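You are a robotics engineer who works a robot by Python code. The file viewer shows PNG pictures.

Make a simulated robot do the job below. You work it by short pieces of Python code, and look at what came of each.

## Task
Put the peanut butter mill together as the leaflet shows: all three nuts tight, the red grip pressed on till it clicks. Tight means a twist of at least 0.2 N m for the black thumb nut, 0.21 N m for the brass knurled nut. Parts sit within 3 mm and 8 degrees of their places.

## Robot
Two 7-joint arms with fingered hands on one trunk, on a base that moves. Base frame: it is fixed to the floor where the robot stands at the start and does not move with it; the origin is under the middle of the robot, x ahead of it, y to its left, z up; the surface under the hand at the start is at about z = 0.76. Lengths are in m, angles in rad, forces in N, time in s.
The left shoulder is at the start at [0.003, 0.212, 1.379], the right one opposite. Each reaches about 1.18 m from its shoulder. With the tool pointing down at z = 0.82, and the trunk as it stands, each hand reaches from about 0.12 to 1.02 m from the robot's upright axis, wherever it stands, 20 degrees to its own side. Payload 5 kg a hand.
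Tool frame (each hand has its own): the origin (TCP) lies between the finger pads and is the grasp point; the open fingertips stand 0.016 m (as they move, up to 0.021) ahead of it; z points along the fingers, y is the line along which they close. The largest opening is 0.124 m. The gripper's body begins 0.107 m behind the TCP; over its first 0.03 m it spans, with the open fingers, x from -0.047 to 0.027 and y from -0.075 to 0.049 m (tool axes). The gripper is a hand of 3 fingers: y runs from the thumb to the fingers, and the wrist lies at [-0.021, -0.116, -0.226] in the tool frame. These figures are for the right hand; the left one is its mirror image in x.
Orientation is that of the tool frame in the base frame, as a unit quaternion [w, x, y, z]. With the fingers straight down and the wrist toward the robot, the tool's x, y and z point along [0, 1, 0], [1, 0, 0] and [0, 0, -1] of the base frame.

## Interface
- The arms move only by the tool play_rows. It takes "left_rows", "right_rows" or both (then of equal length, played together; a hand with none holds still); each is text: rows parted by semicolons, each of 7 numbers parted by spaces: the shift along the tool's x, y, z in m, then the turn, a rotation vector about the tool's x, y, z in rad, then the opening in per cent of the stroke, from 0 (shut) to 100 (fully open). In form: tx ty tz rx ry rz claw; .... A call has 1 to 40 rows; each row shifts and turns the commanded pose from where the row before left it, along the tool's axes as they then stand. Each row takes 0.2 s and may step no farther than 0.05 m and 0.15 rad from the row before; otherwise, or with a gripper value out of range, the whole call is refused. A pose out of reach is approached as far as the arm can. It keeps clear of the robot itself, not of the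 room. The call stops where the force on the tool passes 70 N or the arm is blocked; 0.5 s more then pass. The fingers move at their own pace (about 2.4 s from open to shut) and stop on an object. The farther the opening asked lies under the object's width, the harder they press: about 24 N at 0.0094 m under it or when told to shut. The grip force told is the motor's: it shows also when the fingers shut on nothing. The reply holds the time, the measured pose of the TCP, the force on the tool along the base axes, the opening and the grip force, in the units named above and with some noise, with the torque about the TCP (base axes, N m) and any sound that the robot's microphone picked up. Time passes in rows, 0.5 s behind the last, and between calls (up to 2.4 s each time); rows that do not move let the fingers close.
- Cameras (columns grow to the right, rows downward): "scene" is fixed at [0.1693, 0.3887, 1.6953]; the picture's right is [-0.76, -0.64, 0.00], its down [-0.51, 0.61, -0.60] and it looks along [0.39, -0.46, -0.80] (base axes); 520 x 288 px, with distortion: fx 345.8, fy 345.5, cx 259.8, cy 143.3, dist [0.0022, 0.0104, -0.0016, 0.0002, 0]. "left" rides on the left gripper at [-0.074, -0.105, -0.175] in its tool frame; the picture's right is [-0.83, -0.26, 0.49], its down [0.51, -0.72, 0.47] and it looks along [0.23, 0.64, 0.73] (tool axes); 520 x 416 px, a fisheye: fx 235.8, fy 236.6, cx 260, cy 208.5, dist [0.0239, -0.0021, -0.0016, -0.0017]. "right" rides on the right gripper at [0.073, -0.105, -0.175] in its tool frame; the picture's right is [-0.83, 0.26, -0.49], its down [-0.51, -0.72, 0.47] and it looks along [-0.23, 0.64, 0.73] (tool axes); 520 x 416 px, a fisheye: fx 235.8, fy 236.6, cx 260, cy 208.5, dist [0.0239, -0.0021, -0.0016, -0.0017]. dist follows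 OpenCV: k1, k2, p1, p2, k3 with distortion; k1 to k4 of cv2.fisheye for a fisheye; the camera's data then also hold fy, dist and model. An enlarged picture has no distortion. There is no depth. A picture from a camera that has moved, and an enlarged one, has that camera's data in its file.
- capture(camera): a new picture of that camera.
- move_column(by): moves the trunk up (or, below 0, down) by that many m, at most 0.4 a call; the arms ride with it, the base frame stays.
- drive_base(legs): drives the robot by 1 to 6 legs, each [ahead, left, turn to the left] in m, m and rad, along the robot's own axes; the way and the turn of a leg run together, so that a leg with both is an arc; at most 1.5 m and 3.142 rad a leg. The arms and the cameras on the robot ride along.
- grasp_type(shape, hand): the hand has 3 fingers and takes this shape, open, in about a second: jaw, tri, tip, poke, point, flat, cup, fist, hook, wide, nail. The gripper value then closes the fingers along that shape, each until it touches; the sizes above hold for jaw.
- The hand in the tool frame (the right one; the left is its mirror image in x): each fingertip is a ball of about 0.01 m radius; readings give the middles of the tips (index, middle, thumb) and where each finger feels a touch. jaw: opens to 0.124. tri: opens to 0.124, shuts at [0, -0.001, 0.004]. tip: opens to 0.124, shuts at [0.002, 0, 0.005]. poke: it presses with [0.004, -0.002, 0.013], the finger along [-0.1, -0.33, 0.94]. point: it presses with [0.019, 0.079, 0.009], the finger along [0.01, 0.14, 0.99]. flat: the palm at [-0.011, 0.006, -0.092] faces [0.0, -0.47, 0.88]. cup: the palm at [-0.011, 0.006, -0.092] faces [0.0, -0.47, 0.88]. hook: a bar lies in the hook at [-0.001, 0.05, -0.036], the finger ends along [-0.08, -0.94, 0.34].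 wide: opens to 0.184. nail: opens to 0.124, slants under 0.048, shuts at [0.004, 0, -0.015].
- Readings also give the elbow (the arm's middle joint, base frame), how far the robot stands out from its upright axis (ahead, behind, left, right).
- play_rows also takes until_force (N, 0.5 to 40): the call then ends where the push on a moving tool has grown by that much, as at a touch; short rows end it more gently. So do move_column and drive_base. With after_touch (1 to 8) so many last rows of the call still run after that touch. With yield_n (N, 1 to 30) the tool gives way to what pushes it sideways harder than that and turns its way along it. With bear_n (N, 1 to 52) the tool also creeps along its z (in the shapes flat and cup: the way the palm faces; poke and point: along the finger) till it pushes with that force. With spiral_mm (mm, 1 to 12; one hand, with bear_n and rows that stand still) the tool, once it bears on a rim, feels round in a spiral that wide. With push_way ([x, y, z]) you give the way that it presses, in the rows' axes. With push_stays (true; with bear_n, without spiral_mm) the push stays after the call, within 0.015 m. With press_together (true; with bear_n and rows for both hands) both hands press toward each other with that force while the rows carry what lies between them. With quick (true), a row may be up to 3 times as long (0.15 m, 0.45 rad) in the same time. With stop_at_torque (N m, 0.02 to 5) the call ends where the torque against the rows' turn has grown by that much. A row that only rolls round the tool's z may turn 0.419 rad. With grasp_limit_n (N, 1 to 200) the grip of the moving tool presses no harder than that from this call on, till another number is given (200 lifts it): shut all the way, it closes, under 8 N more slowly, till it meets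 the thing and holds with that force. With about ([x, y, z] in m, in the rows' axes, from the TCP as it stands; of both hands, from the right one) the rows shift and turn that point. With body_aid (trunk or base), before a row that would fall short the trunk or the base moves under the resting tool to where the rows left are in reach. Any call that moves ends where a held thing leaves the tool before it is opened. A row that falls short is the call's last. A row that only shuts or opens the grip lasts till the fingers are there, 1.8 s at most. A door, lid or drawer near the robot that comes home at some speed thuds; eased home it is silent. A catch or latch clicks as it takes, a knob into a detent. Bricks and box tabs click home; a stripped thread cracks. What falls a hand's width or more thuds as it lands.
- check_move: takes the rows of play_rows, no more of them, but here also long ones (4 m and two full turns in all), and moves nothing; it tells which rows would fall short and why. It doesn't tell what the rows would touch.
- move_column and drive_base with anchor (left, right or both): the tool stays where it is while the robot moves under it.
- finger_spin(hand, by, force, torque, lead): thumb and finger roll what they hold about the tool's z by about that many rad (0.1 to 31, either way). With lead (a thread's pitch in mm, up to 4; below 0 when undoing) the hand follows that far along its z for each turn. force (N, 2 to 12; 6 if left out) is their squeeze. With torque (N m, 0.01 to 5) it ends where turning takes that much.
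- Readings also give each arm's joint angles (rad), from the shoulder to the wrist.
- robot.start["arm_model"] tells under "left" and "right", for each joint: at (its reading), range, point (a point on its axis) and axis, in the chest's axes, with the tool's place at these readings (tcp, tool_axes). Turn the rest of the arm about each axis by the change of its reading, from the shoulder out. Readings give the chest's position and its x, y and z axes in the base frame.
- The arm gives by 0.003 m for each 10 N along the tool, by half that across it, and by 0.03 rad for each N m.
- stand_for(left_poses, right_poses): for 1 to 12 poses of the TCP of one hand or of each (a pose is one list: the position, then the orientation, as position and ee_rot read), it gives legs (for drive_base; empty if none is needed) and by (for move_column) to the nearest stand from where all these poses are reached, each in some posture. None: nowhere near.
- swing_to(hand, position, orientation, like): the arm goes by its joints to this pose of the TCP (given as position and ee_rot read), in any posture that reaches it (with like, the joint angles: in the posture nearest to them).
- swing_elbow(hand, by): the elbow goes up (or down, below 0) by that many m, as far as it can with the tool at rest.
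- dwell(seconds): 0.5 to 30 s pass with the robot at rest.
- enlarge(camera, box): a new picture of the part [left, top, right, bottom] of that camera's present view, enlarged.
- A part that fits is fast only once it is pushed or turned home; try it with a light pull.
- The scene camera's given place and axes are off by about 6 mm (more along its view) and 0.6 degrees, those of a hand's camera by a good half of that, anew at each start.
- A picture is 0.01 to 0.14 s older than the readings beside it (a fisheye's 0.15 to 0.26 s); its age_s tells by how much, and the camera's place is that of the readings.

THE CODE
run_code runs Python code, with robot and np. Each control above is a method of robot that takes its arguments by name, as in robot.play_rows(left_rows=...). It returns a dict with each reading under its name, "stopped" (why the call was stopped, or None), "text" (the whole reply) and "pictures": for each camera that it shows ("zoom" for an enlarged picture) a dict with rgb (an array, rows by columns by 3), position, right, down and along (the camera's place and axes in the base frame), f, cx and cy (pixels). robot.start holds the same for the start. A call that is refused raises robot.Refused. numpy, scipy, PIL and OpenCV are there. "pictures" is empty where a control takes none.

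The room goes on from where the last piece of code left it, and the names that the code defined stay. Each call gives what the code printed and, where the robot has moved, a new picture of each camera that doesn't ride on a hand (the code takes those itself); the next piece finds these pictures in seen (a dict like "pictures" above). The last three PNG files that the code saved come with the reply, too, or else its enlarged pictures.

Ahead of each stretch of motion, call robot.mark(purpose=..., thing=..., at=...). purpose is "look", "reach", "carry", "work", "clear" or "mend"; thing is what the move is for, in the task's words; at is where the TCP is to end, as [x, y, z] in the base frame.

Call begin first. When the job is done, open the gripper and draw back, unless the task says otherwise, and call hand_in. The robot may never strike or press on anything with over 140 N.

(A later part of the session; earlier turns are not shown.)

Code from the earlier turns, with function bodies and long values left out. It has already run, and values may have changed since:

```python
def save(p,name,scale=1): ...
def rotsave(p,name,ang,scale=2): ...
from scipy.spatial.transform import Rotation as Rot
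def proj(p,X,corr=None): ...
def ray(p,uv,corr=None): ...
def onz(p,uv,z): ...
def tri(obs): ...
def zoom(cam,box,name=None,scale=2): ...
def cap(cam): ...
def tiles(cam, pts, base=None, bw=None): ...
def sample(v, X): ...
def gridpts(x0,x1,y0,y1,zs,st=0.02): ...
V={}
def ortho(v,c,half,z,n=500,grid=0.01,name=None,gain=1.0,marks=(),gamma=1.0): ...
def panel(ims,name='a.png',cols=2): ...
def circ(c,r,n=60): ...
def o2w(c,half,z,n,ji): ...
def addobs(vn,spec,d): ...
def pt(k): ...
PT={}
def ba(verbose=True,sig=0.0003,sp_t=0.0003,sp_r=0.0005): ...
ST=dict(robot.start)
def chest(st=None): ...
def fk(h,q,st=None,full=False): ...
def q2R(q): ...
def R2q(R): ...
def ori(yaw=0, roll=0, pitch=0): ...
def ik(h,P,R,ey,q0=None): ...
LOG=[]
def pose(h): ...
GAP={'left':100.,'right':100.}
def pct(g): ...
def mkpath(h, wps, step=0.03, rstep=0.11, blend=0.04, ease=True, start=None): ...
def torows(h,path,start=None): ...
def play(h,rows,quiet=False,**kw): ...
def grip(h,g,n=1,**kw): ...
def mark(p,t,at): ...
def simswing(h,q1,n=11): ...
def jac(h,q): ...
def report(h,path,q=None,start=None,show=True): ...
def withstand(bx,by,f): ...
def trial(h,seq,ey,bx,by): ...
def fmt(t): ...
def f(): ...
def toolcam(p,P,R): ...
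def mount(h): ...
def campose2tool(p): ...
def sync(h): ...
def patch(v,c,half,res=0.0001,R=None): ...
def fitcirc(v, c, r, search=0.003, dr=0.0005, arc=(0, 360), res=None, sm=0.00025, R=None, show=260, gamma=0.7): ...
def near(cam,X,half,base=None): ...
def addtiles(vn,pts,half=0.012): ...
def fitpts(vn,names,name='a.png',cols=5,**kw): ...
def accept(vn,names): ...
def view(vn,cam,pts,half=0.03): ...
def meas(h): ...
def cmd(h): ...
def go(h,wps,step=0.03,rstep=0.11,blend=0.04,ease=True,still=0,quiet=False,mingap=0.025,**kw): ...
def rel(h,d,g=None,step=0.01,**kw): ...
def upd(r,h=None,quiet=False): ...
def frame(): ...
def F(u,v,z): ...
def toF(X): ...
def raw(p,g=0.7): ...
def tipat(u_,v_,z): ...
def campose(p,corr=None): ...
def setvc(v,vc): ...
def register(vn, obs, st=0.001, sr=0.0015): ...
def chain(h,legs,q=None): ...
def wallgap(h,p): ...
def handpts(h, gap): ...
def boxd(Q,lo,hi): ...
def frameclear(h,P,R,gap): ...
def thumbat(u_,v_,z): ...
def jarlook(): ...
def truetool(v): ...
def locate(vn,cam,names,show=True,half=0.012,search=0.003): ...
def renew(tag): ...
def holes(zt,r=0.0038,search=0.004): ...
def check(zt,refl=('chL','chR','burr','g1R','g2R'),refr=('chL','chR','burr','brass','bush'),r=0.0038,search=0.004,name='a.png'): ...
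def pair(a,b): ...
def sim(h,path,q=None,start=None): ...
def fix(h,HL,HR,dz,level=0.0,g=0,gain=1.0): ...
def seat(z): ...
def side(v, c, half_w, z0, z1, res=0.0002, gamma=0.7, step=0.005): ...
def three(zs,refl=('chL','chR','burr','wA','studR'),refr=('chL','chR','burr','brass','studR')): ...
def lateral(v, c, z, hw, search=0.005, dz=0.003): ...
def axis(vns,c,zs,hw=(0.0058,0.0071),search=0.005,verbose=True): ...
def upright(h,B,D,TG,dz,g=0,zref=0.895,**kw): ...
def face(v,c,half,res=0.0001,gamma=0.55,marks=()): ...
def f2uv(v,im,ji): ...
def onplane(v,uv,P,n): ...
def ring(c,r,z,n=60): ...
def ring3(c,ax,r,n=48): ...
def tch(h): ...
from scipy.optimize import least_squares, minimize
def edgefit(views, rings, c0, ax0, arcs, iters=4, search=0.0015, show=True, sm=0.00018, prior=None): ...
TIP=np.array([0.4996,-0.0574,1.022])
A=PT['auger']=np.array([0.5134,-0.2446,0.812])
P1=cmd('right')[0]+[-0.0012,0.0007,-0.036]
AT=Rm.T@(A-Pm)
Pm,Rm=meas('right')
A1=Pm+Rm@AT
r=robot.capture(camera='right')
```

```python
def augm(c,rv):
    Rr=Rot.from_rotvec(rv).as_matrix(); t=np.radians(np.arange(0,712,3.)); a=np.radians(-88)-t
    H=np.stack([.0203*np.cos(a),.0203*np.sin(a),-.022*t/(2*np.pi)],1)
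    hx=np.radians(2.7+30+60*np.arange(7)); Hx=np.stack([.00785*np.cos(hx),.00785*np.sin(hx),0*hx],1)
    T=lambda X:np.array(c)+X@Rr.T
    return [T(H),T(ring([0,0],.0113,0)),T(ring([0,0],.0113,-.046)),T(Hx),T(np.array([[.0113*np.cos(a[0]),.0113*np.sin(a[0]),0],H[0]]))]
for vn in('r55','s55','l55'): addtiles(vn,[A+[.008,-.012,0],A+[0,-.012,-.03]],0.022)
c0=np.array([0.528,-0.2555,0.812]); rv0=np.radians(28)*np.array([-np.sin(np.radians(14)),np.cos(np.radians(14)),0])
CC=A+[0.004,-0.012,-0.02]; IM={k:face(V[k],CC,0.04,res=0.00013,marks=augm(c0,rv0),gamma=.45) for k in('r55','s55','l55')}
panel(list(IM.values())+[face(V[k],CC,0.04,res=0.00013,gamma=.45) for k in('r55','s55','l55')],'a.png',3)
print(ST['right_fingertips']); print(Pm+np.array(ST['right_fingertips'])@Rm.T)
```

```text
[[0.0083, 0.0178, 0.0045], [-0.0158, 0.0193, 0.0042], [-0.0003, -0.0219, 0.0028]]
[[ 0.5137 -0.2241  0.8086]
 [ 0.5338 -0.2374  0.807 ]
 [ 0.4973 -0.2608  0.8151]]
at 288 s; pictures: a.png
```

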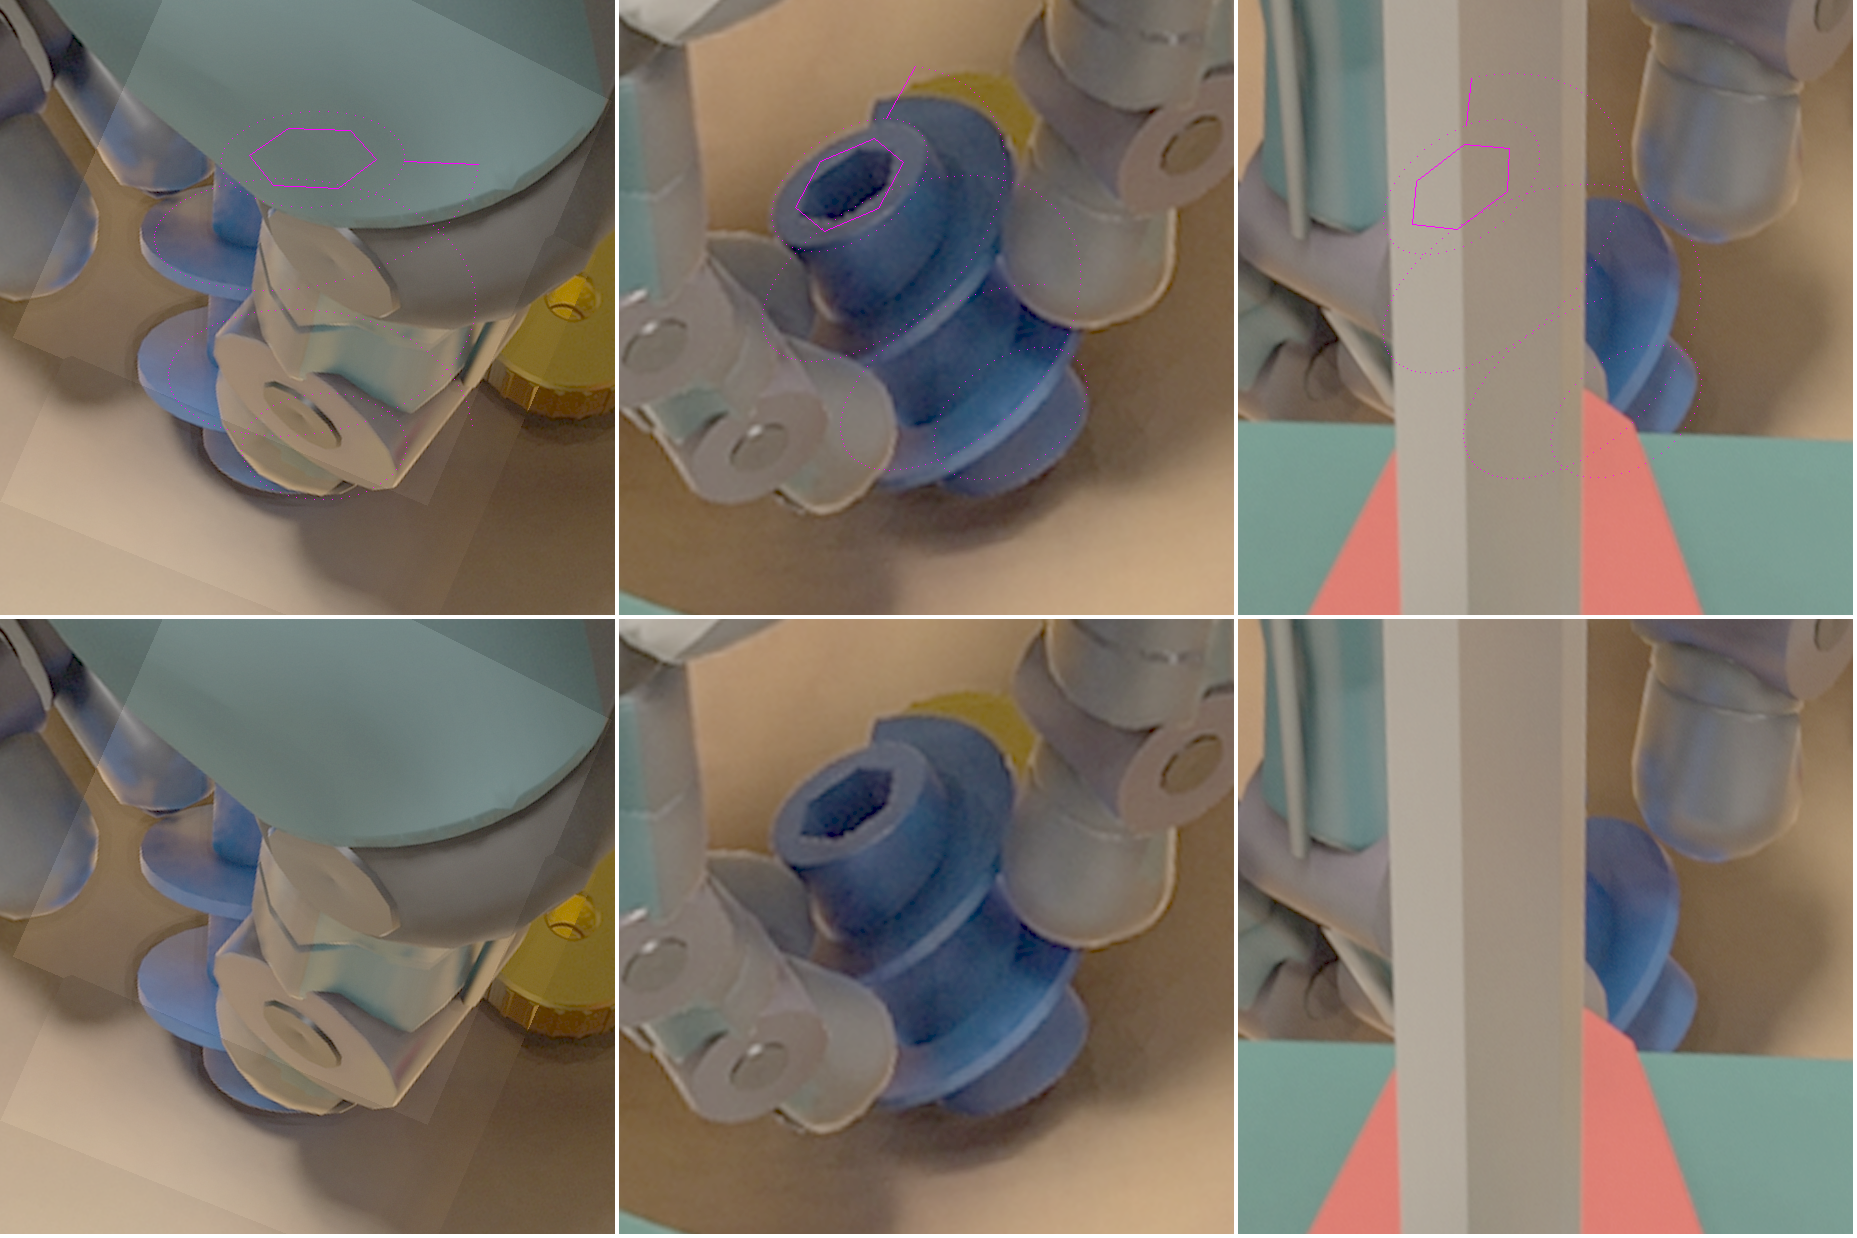

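```python
cl={'r55':{0:[(180,195),(150,210),(141,228),(150,250),(180,268),(215,282),(245,290),(195,308),(160,322),(139,355),(148,382),(180,402),(212,416)]},
's55':{1:[(154,218),(165,243),(200,248),(250,232),(295,195),(308,160),(292,128),(260,124),(215,138),(170,180)],0:[(256,102),(290,97),(340,102),(378,130),(392,175),(383,220),(350,270),(300,315),(250,350),(452,335),(430,375),(390,415),(340,448),(290,468)]},
'l55':{0:[(360,198),(400,207),(432,245),(436,290),(415,340),(385,385)]}}
RY={vn:{k:[ray(V[vn],f2uv(V[vn],IM[vn],p)) for p in l] for k,l in d.items()} for vn,d in cl.items()}
def augm(c,rv,dz=0.002,pitch=0.022,a0=-88,st=3.):
    Rr=Rot.from_rotvec(rv).as_matrix(); t=np.radians(np.arange(0,680,st)); a=np.radians(a0)-t
    H=np.stack([.0203*np.cos(a),.0203*np.sin(a),-dz-pitch*t/(2*np.pi)],1)
    hx=np.radians(2.7+30+60*np.arange(7)); Hx=np.stack([.00785*np.cos(hx),.00785*np.sin(hx),0*hx],1)
    T=lambda X:np.array(c)+X@Rr.T
    return [T(H),T(ring([0,0],.0113,0,int(360/st))),T(ring([0,0],.0113,-.046)),T(Hx),T(np.array([[.0113*np.cos(a[0]),.0113*np.sin(a[0]),-dz],H[0]]))]
def rs(x):
    M=augm(x[:3],x[3:6],x[6],x[7],st=0.5); o=[]
    for vn,d in RY.items():
        for k,l in d.items():
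            for C,dd in l: o.append(np.linalg.norm(np.cross(M[k]-C,dd),axis=1).min())
    C,dd=RY['s55'][0][0]; o+=list(np.cross(M[0][0]-C,dd))
    return np.r_[np.array(o)/0.0003,(x[6]-0.002)/0.001,(x[7]-0.022)/0.0007]
s=least_squares(rs,np.r_[c0+[-0.002,0.004,0.005],rv0,0.002,0.022],loss='soft_l1',x_scale=[1e-3]*3+[.03]*3+[1e-3]*2,diff_step=None); x=s.x
ax=Rot.from_rotvec(x[3:6]).apply([0,0,1.]); print(x,np.abs(s.fun).mean()*.3,'tilt',np.degrees(np.arccos(ax[2])),'az',np.degrees(np.arctan2(ax[1],ax[0])),'bottom',x[:3]-.046*ax)
M=augm(x[:3],x[3:6],x[6],x[7]); print('lowest flight',M[0][:,2].min(),'lowest hub',M[2][:,2].min())
TW=Pm+np.array(ST['right_fingertips'])@Rm.T
for t in TW:
    d=t-x[:3]; print('tip: axial %.4f radial %.4f to flight edge %.4f'%(d@ax,np.linalg.norm(np.cross(d,ax)),np.linalg.norm(M[0]-t,axis=1).min()))
panel([face(V[k],CC,0.04,res=0.00013,marks=M,gamma=.45) for k in('r55','s55','l55')],'a.png',3); XA=x
```

```text
[ 0.5281 -0.2554  0.8116  0.0947  0.52    0.3623  0.0014  0.019 ] 0.6115437279688039 tilt 30.11259387824268 az 0.3047789912317478 bottom [ 0.505  -0.2555  0.7718]
lowest flight 0.7699259349290846 lowest hub 0.7660974444177008
tip: axial -0.0097 radial 0.0331 to flight edge 0.0129
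tip: axial -0.0010 radial 0.0194 to flight edge 0.0122
tip: axial -0.0124 radial 0.0289 to flight edge 0.0102
at 288 s; pictures: a.png
```

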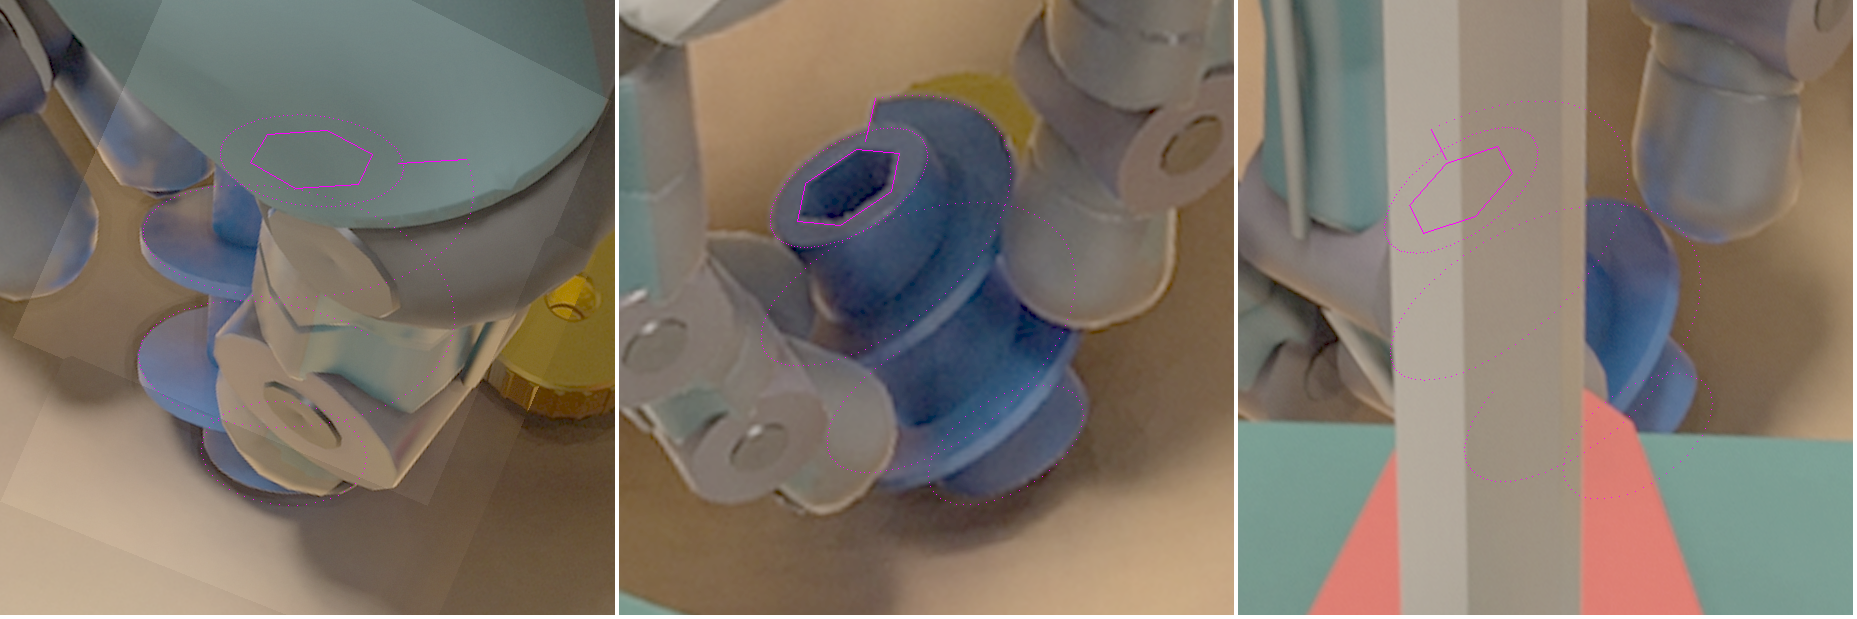

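```python
mark('mend','blue auger',[0.52,-0.24,0.813])
Pm,Rm=meas('right'); Ct=np.array([0.5281,-0.2554]); wps=[]; GAP['right']=pct(0.0203)
def midtip(g): return np.array([-0.0157,0.0193+(g-0.0203)*0.505,0.0045])
for f in np.linspace(0,1,9)[1:]:
    a=np.radians(72-64*f); rr=0.0195-0.0005*f; g=0.0203+0.026*f; Rr=ori(53-62*f,4,8)
    tip=np.r_[Ct+rr*np.array([np.cos(a),np.sin(a)]),0.807-0.003*f]; wps.append((tip-Rr@midtip(g),Rr,pct(g)))
wps.append((wps[-1][0]+[-0.013,-0.0015,0.002],None,None))
r=go('right',wps,step=[0.01]*8+[0.003],rstep=0.11,blend=0,ease=False,still=2); tch('right')
A0=np.array([0.5035,-0.2555,0.812])
for vn,cam in(('r55','right'),('s55','scene'),('l55','left')): view(vn,cam,[A0-[0,0,.015]],0.05)
panel([face(V[k],A0-[0,0,.02],0.05,res=0.00017,marks=[ring(A0,.0113,A0[2])]) for k in('r55','s55','l55')],'a.png',3)
```

```text
t=292.0 right [ 0.5035 -0.2342  0.8159] rot [ 4.3  7.6 -8.6] F [0.8, 0.1, -0.8] T [0.0, 0.03, -0.01] gap 0.0455 grip 0.0 elb [-0.01  -0.32   0.949] wall 0.206
   stopped: None {'right_mean force': [-0.23, 0.02, 0.21]}
   meas-cmd mm [-1.7  0.3 -0.1] deg [-0.31 -0.1   0.11]
no touch
at 292 s; pictures: scene, a.png
```

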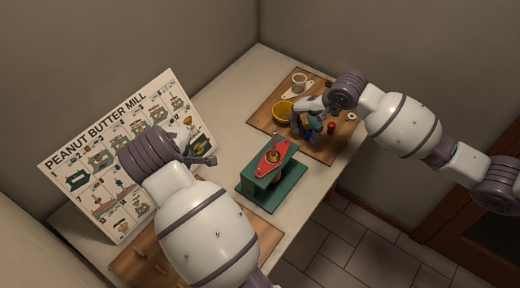

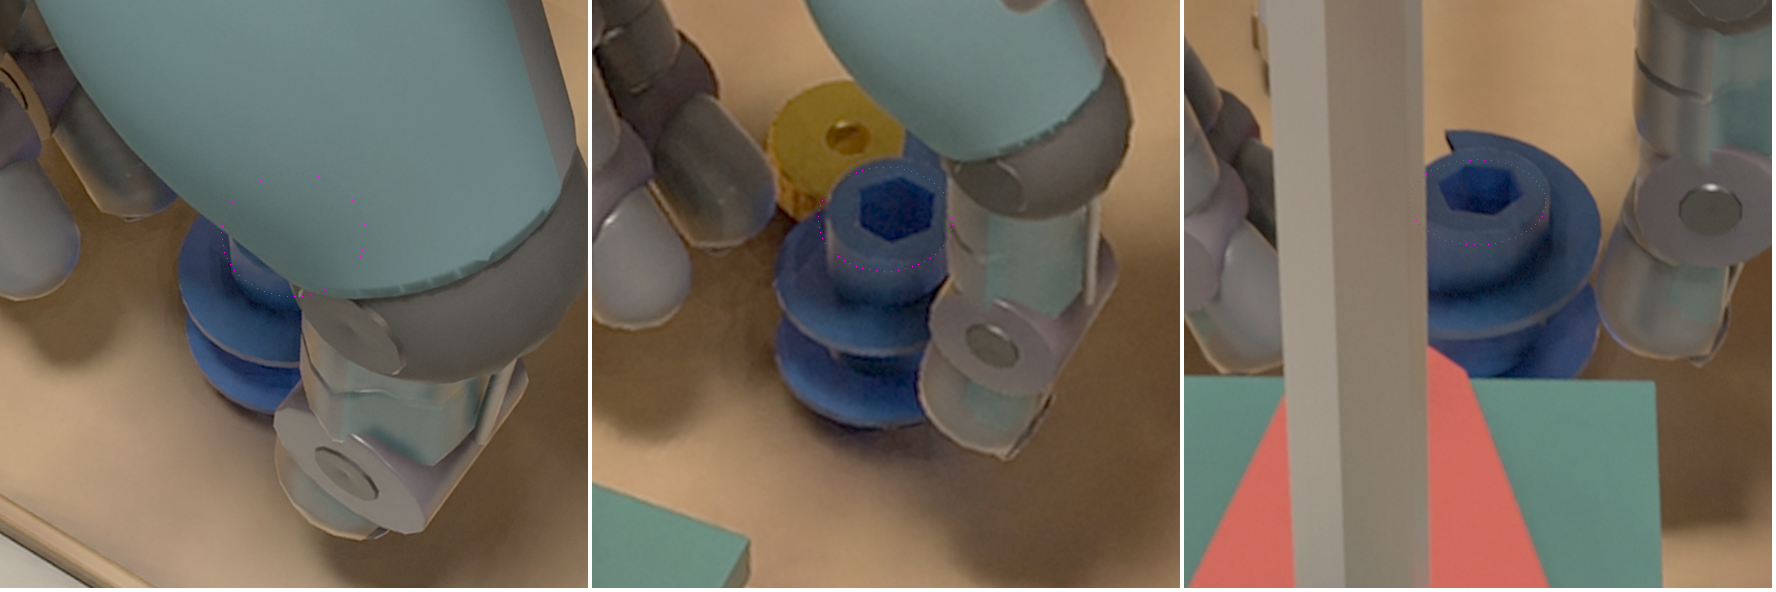

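```python
for e in LOG:
    if e.get('right_shape')=='nail' and e['right_finger_gap']<0.03: print(e['t'],e['right_finger_gap'],e['right_fingertips'])
A=np.array([0.5035,-0.257,0.812]); RA=ori(-36); NC=np.array([-0.0024,-0.001,-0.006]); PA=A-[0,0,0.0045]-RA@NC; print(PA)
mark('reach','blue auger',PA.tolist()); P=cmd('right')[0]
r=go('right',[(P+[0,0,0.022],None,None),([PA[0],PA[1],0.852],RA,None)],step=0.015,blend=0.008,quiet=True)
r=robot.grasp_type(shape='nail',hand='right'); upd(r,'right',True); GAP['right']=100
r=go('right',[([PA[0],PA[1],0.842],RA,23)],step=0.003,ease=False,still=5,quiet=True); print(ST['right_finger_gap'])
r=go('right',[([PA[0],PA[1],0.823],RA,23)],step=0.01,still=2)
Pm,Rm=meas('right'); ims=[]
for vn,cam,arc in(('r55','right',(-120,30)),('s55','scene',(-120,30)),('l55','left',(-180,-20))):
    view(vn,cam,[A],0.04); addtiles(vn,[A],0.015); cc,r_,o=fitcirc(V[vn],A,0.0113,search=0.003,dr=0.0002,show=400,arc=arc); ims.append(o); print(vn,cc,r_,(Rm.T@(cc-Pm)*1000).round(1))
panel(ims+[face(V[k],A,0.06,res=0.0003) for k in('r55','s55','l55')],'a.png',3); print(ST['right_fingertips'])
```

```text
232.1 0.0133 [[0.0048, 0.0146, -0.0147], [-0.0132, -0.0045, -0.0567], [0.0036, -0.0197, -0.0158]]
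276.7 0.0174 [[0.0054, 0.015, -0.0161], [-0.013, -0.0014, -0.071], [0.003, -0.0191, -0.0181]]
[ 0.5057 -0.2556  0.8015]
0.0311
t=298.9 right [ 0.5054 -0.2551  0.8215] rot [  0.2   0.  -36. ] F [0.0, -0.2, -0.1] T [0.01, -0.03, -0.01] gap 0.0293 grip 0.0 elb [-0.015 -0.319  0.943] wall 0.208
   stopped: None {'right_mean force': [0.14, -0.41, -0.18]}
   meas-cmd mm [-0.3  0.5 -1.5] deg [ 0.15 -0.05  0.  ]
r55 [ 0.5039 -0.26    0.812 ] 0.011501785714285713 [-4.9  1.6  9.5]
s55 [ 0.5028 -0.2582  0.812 ] 0.01134107142857143 [-4.  -0.3  9.5]
l55 [ 0.5065 -0.2542  0.812 ] 0.010832142857142856 [1.4 0.3 9.5]
[[0.0038, 0.0239, -0.0155], [-0.013, -0.0053, -0.0568], [0.003, -0.025, -0.0172]]
at 299 s; pictures: scene, a.png
```

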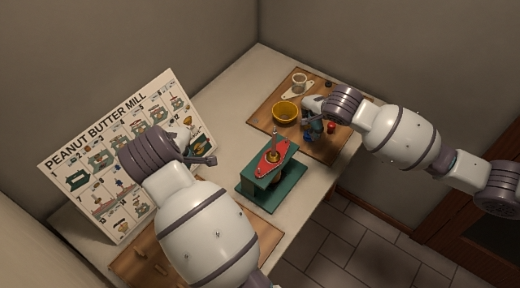

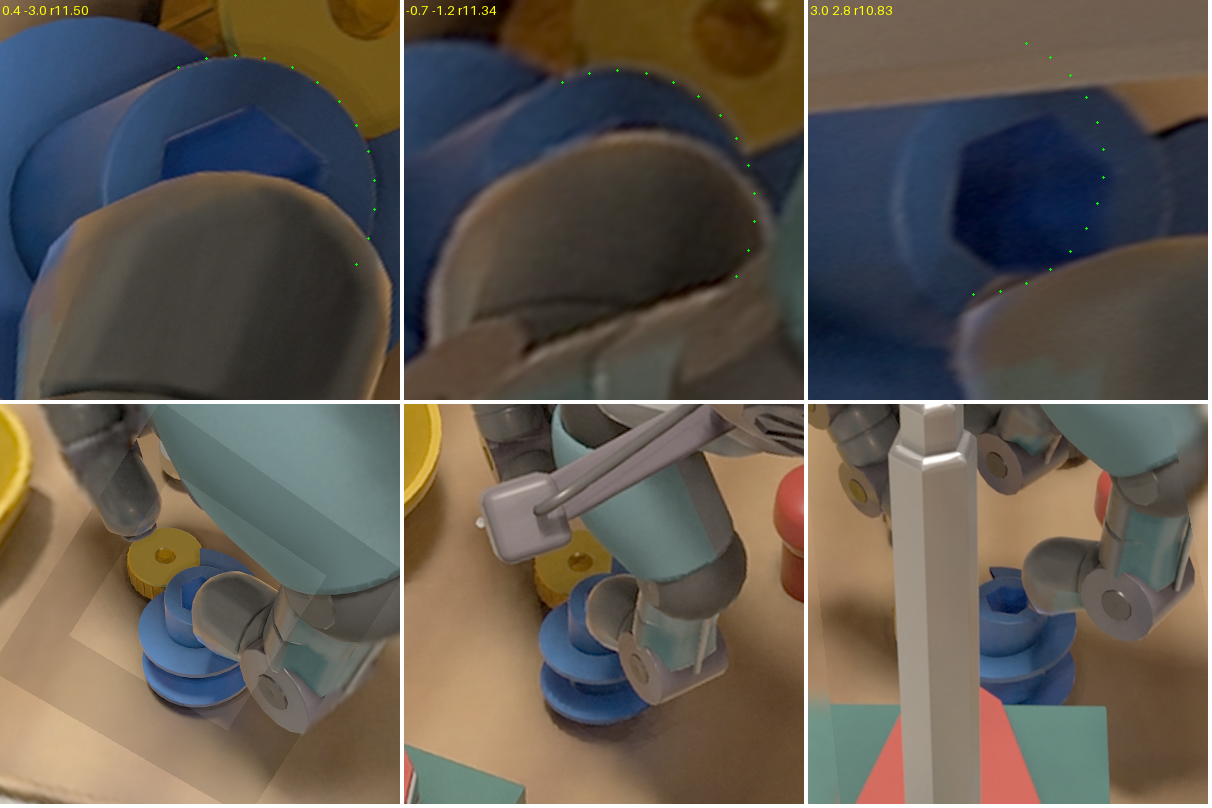

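```python
A=PT['auger']=np.array([0.503,-0.2586,0.812])
P=cmd('right')[0]+RA@np.array([-0.0019,0.0011,0])
r=go('right',[([P[0],P[1],0.817],None,None),([P[0],P[1],0.8037],None,None)],step=0.004,blend=0.002,ease=False,still=2); tch('right')
Pm,Rm=meas('right'); print((Rm.T@(A-Pm)*1000).round(1))
for vn,cam in(('r55','right'),('s55','scene'),('l55','left')): view(vn,cam,[A],0.035)
TW=Pm+np.array(ST['right_fingertips'])@Rm.T
panel([face(V[k],A,0.035,res=0.00012,marks=[ring(A,.0113,.812),TW[0],TW[2]]) for k in('r55','s55','l55')],'a.png',3)
```

```text
t=300.4 right [ 0.5039 -0.2581  0.8036] rot [  0.2   0.2 -36.1] F [0.3, 0.2, 1.4] T [0.01, 0.01, 0.0] gap 0.0293 grip 0.0 elb [-0.024 -0.316  0.942] wall 0.212
   stopped: None {'right_mean force': [0.33, -0.04, -0.74]}
   meas-cmd mm [-1.6 -0.3 -0.1] deg [ 0.2  0.1 -0.1]
no touch
[-0.9 -0.5 -8.4]
at 300 s; pictures: scene, a.png
```

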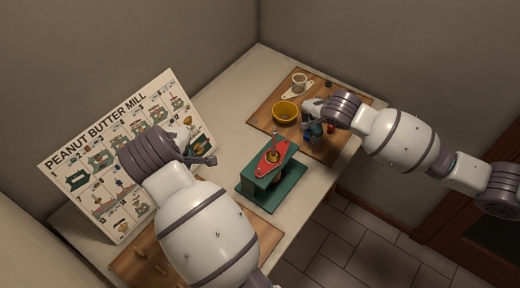

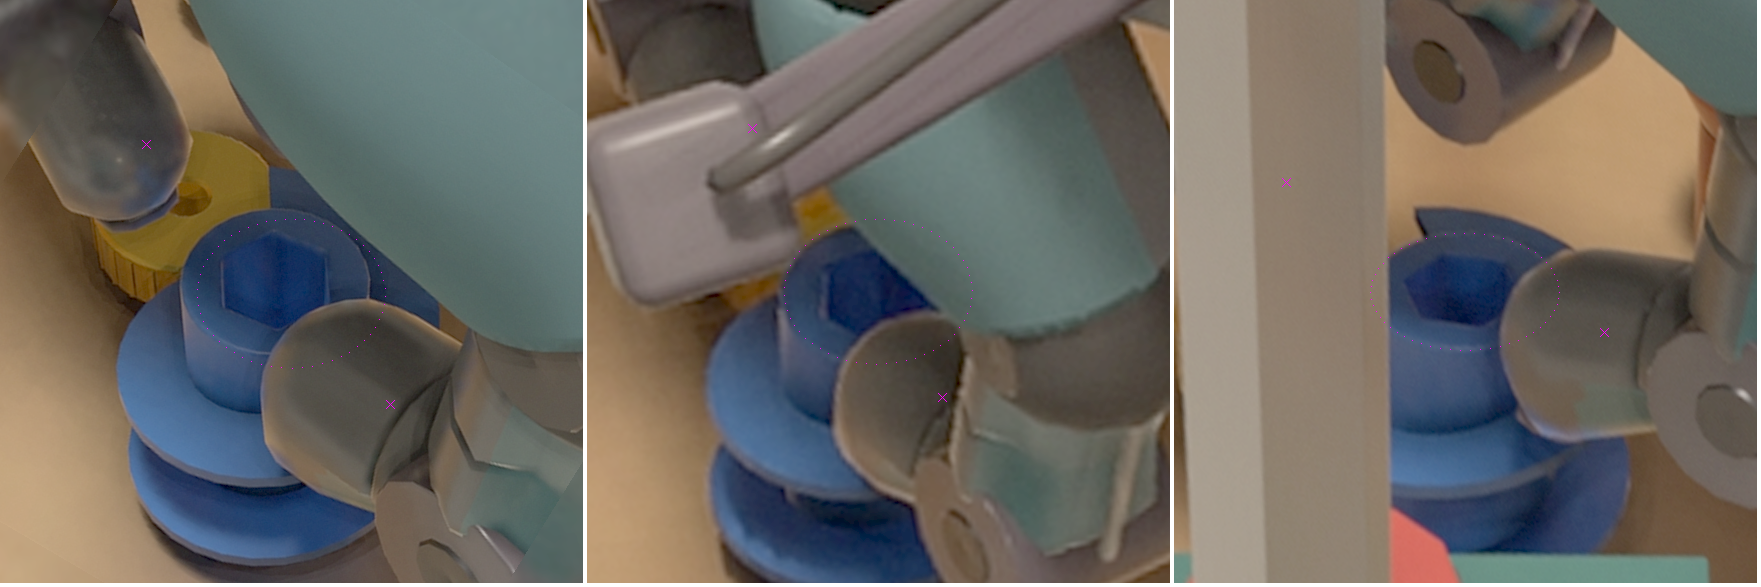

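```python
r=rel('right',RA@np.array([0.0012,0.0008,0.0015]),ease=False,quiet=True)
r=grip('right',0,1,grasp_limit_n=5); tch('right')
Pm,Rm=meas('right'); print((Rm.T@(A-Pm)*1000).round(1))
for vn,cam in(('r55','right'),('s55','scene'),('l55','left')): view(vn,cam,[A],0.035)
CW=[Pm+Rm@np.array(c) for c in ST['right_touch'] if c]
panel([face(V[k],A,0.035,res=0.00012,marks=[ring(A,.0113,.812)]+CW) for k in('r55','s55','l55')],'a.png',3)
```

```text
t=302.5 right [ 0.5063 -0.2572  0.8018] rot [  0.2   0.2 -36.1] F [-0.1, 0.2, 0.7] T [0.01, 0.0, 0.03] gap 0.0155 grip 3.6 elb [-0.022 -0.317  0.942] wall 0.210
   stopped: None {'right_mean force': [0.18, 0.12, 0.26], 'right_touch': [[-0.0008, 0.009, -0.0072], None, [-0.0026, -0.0142, -0.0063]]}
tips [[0.0046, 0.0151, -0.0151], [-0.0127, -0.0037, -0.0629], [0.0031, -0.0208, -0.0162]] rel [[-5.4, -6.1, 7.9], None, [-5.7, 6.6, 9.9]]
[ -3.1  -1.9 -10.2]
at 302 s; pictures: scene, a.png
```

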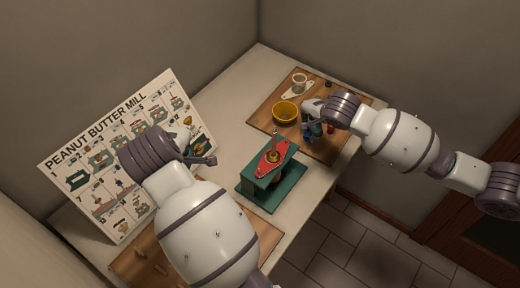

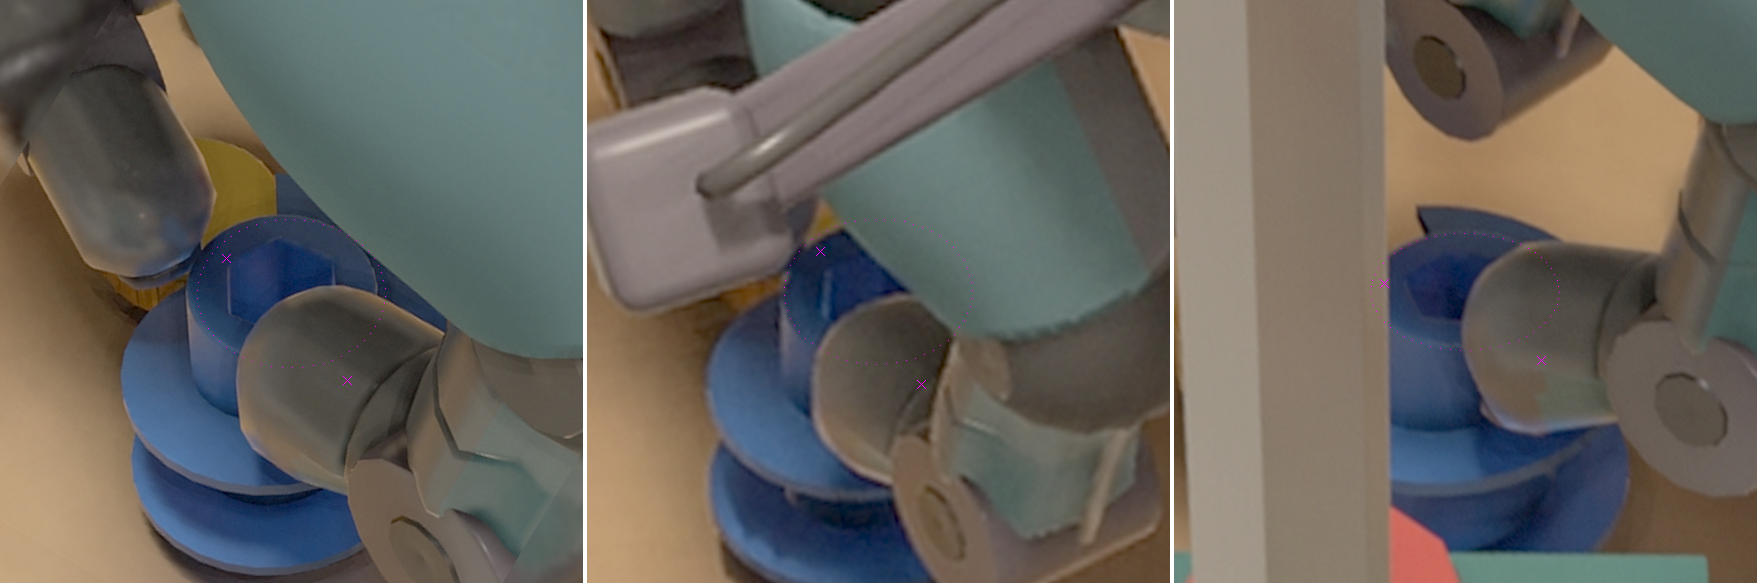

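```python
AT=Rm.T@(A-Pm); mark('carry','blue auger',[0.502,-0.056,0.94])
r=go('right',[(cmd('right')[0]+[0,0,0.012],None,0)],step=0.003,ease=False,still=2); tch('right')
Pm,Rm=meas('right'); A1=Pm+Rm@AT
def augv(c,ax=(0,0,1.),a0=-68):
    rv=np.cross([0,0,1.],ax); return augm(c,rv,0.0014,0.019,a0)[:3]
for vn,cam in(('r55','right'),('s55','scene'),('l55','left')): view(vn,cam,[A1-[0,0,.015]],0.035)
panel([face(V[k],A1-[0,0,.02],0.04,res=0.00014,marks=augv(A1)) for k in('r55','s55','l55')],'a.png',3)
```

```text
t=304.1 right [ 0.5058 -0.2575  0.813 ] rot [  0.2   0.2 -36.1] F [-0.7, -0.3, -0.1] T [-0.02, 0.0, -0.01] gap 0.0134 grip 5.0 elb [-0.02  -0.318  0.944] wall 0.210
   stopped: None {'right_mean force': [-0.14, -0.15, -0.33], 'right_touch': [[-0.0015, 0.0088, -0.0064], None, [-0.0018, -0.0128, -0.0053]]}
   meas-cmd mm [-1.  -0.2 -1.2] deg [ 0.2  0.1 -0.1]
tips [[0.0042, 0.0161, -0.0135], [-0.0139, -0.0041, -0.0682], [0.0031, -0.0208, -0.0162]] rel [[-5.7, -7.3, 7.1], None, [-4.9, 8.0, 10.9]]
at 304 s; pictures: scene, a.png
```

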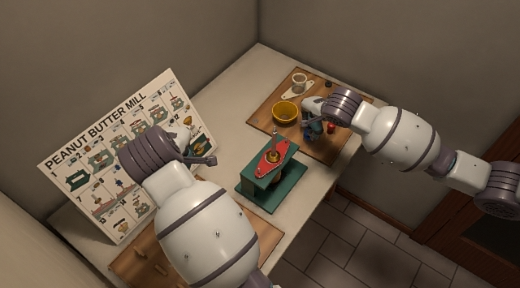

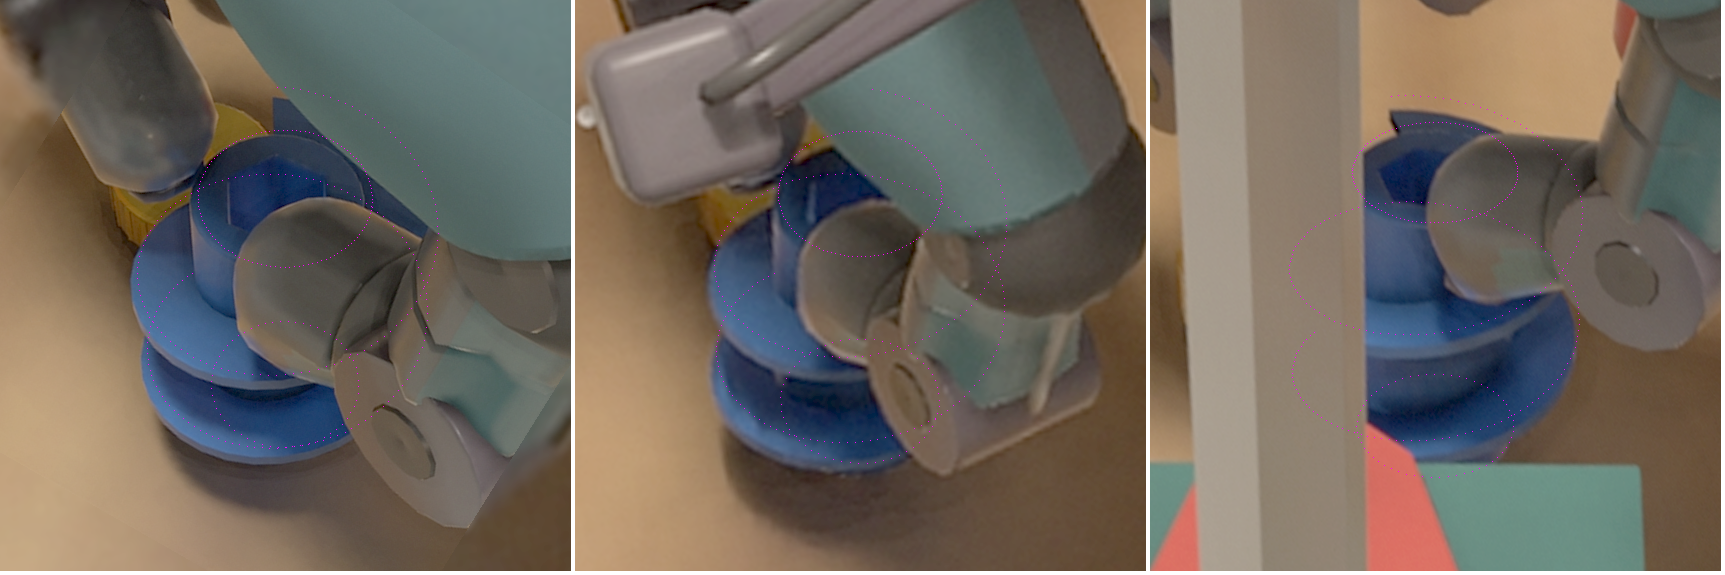

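```python
AT=np.array([-0.0022,-0.002,-0.009]); R2=ori(-4.2); T=np.array([0.4995,-0.0574,1.077])-R2@AT+[0.0005,0,0]; print(T)
P=cmd('right')[0]
r=go('right',[([P[0],-0.25,0.94],ori(-28),0),([0.502,-0.16,1.083],ori(-10),0),(T+[0,0,.012],R2,0),(T,R2,0)],step=[0.02,0.025,0.02,0.006],blend=[0.05,0.05,0.008],still=3); tch('right')
Pm,Rm=meas('right'); A1=Pm+Rm@AT
for vn,cam in(('r56','right'),('s56','scene'),('l56','left')): view(vn,cam,[A1-[0,0,.03]],0.035); addtiles(vn,[A1,A1-[0,0,.04]],0.022)
panel([face(V[k],A1-[0,0,.03],0.045,res=0.00015,marks=augv(A1,a0=-36)+[TIP]) for k in('r56','s56','l56')],'a.png',3)
```

```text
[ 0.5022 -0.0554  1.068 ]
t=309.2 right [ 0.5015 -0.0546  1.067 ] rot [-0.1  0.1 -4.5] F [0.7, 0.4, -0.1] T [0.0, -0.01, -0.02] gap 0.0133 grip 5.1 elb [ 0.124 -0.315  1.038] wall 0.224
   stopped: None {'right_mean force': [0.34, 0.09, -0.47], 'right_touch': [[-0.0008, 0.009, -0.0057], None, [-0.0012, -0.0134, -0.0049]]}
   meas-cmd mm [-0.7  0.8 -1. ] deg [-0.08  0.08 -0.26]
tips [[0.0042, 0.0161, -0.0135], [-0.0139, -0.0041, -0.0682], [0.0031, -0.0208, -0.0162]] rel [[-5.0, -7.1, 7.8], None, [-4.3, 7.4, 11.3]]
at 309 s; pictures: scene, a.png
```

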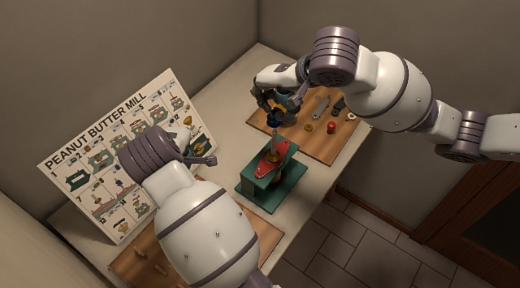

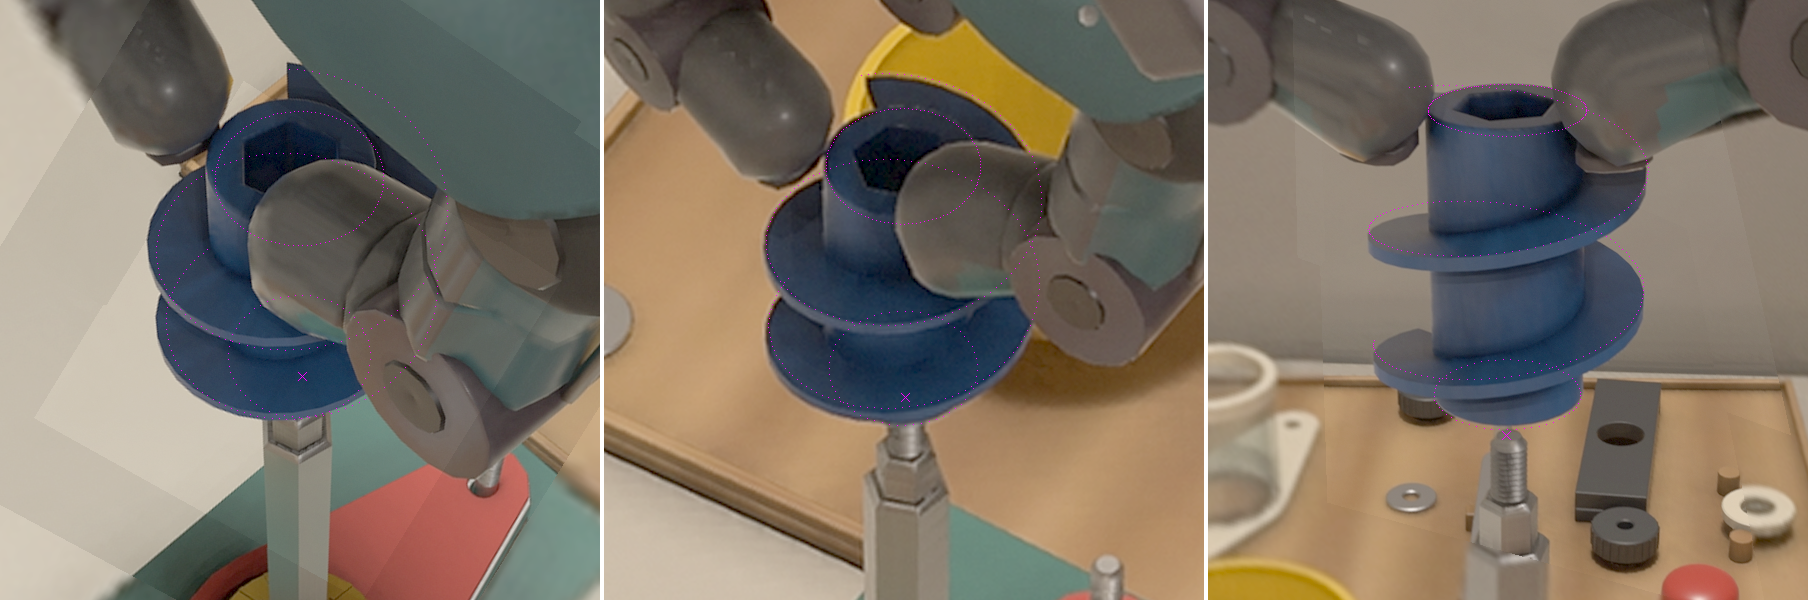

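```python
P=cmd('right')[0]
r=go('right',[(P-[0,0,0.026],None,0),(P-[0,0,0.064],None,0)],step=[0.005,0.004],blend=0,ease=False,still=1,until_force=2.5); tch('right')
Pm,Rm=meas('right'); A1=Pm+Rm@AT
for vn,cam in(('s56','scene'),('l56','left')): view(vn,cam,[A1-[0,0,.02]],0.035); addtiles(vn,[A1+[0,0,.015]],0.022)
panel([face(V[k],A1-[0,0,.01],0.05,res=0.00015,marks=augv(A1,a0=-36)+[TIP]) for k in('s56','l56')],'a.png',3)
```

```text
t=312.7 right [ 0.4997 -0.0567  1.0043] rot [-0.1  0.1 -4.5] F [0.1, 0.1, -0.3] T [0.01, 0.0, 0.02] gap 0.0147 grip 4.8 elb [ 0.094 -0.32   1.011] wall 0.215
   stopped: None {'right_touch': [[-0.0004, 0.01, -0.0068], None, [-0.0021, -0.0144, -0.0047]]}
   meas-cmd mm [-2.5 -1.3  0.3] deg [-0.08  0.08 -0.26]
tips [[0.0065, 0.016, -0.0151], [-0.0137, -0.0035, -0.0688], [0.0031, -0.0208, -0.0162]] rel [[-6.9, -6.0, 8.3], None, [-5.2, 6.4, 11.5]]
at 313 s; pictures: scene
```

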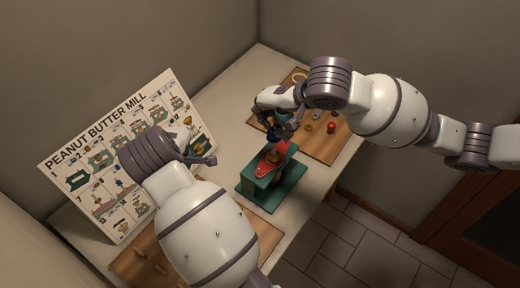

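```python
view('r56','right',[A1],0.03)
panel([face(V[k],A1-[0,0,.01],0.04,res=0.00014,marks=augv(A1,a0=-36)+[TIP]) for k in('s56','l56','r56')],'a.png',3)
```

```text
at 313 s; pictures: a.png
```

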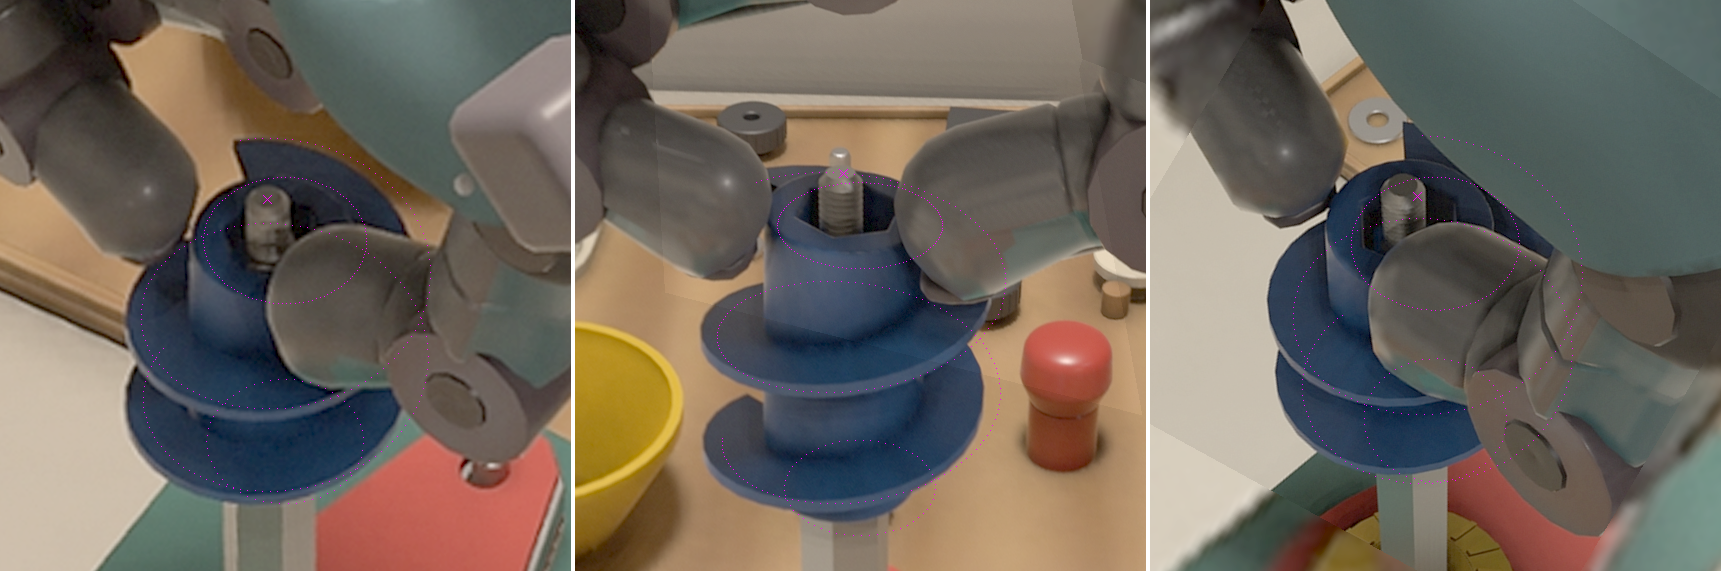

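```python
P,R=cmd('right'); PC=np.array([-0.0017,-0.002,-0.0058]); X=P+R@PC
wps=[]
for dz,ro in((0.005,7),(0.010,14),(0.016,20),(0.024,22),(0.060,22)):
    Rr=ori(-4.2,ro); wps.append((X-[0,0,dz]-Rr@PC,Rr,0))
r=go('right',wps,step=0.006,rstep=0.06,blend=0,ease=False,still=1,until_force=3); tch('right')
A1=np.array([0.4995,-0.0574,0.953])
for vn,cam in(('s56','scene'),('l56','left')): view(vn,cam,[A1-[0,0,.03],A1+[0,0,.05]],0.04)
panel([face(V[k],A1+[0,0,.005],0.075,res=0.0002,marks=augv(A1,a0=-36)+[TIP]) for k in('s56','l56')],'a.png',2)
```

```text
t=316.1 right [ 0.5016 -0.0522  0.9443] rot [22.  -1.  -4.2] F [0.4, -0.3, -1.0] T [0.0, 0.0, 0.0] gap 0.0142 grip 5.1 elb [ 0.021 -0.334  0.967] wall 0.191
   stopped: None {'right_touch': [[-0.0013, 0.0091, -0.0072], None, [-0.0034, -0.0124, -0.0065]]}
   meas-cmd mm [-0.7  1.1 -0.8] deg [ 0.01 -0.15 -0.12]
tips [[0.0048, 0.0161, -0.0142], [-0.0137, -0.0035, -0.0688], [0.0031, -0.0208, -0.0162]] rel [[-6.1, -7.0, 7.0], None, [-6.5, 8.4, 9.7]]
at 316 s; pictures: scene, a.png
```

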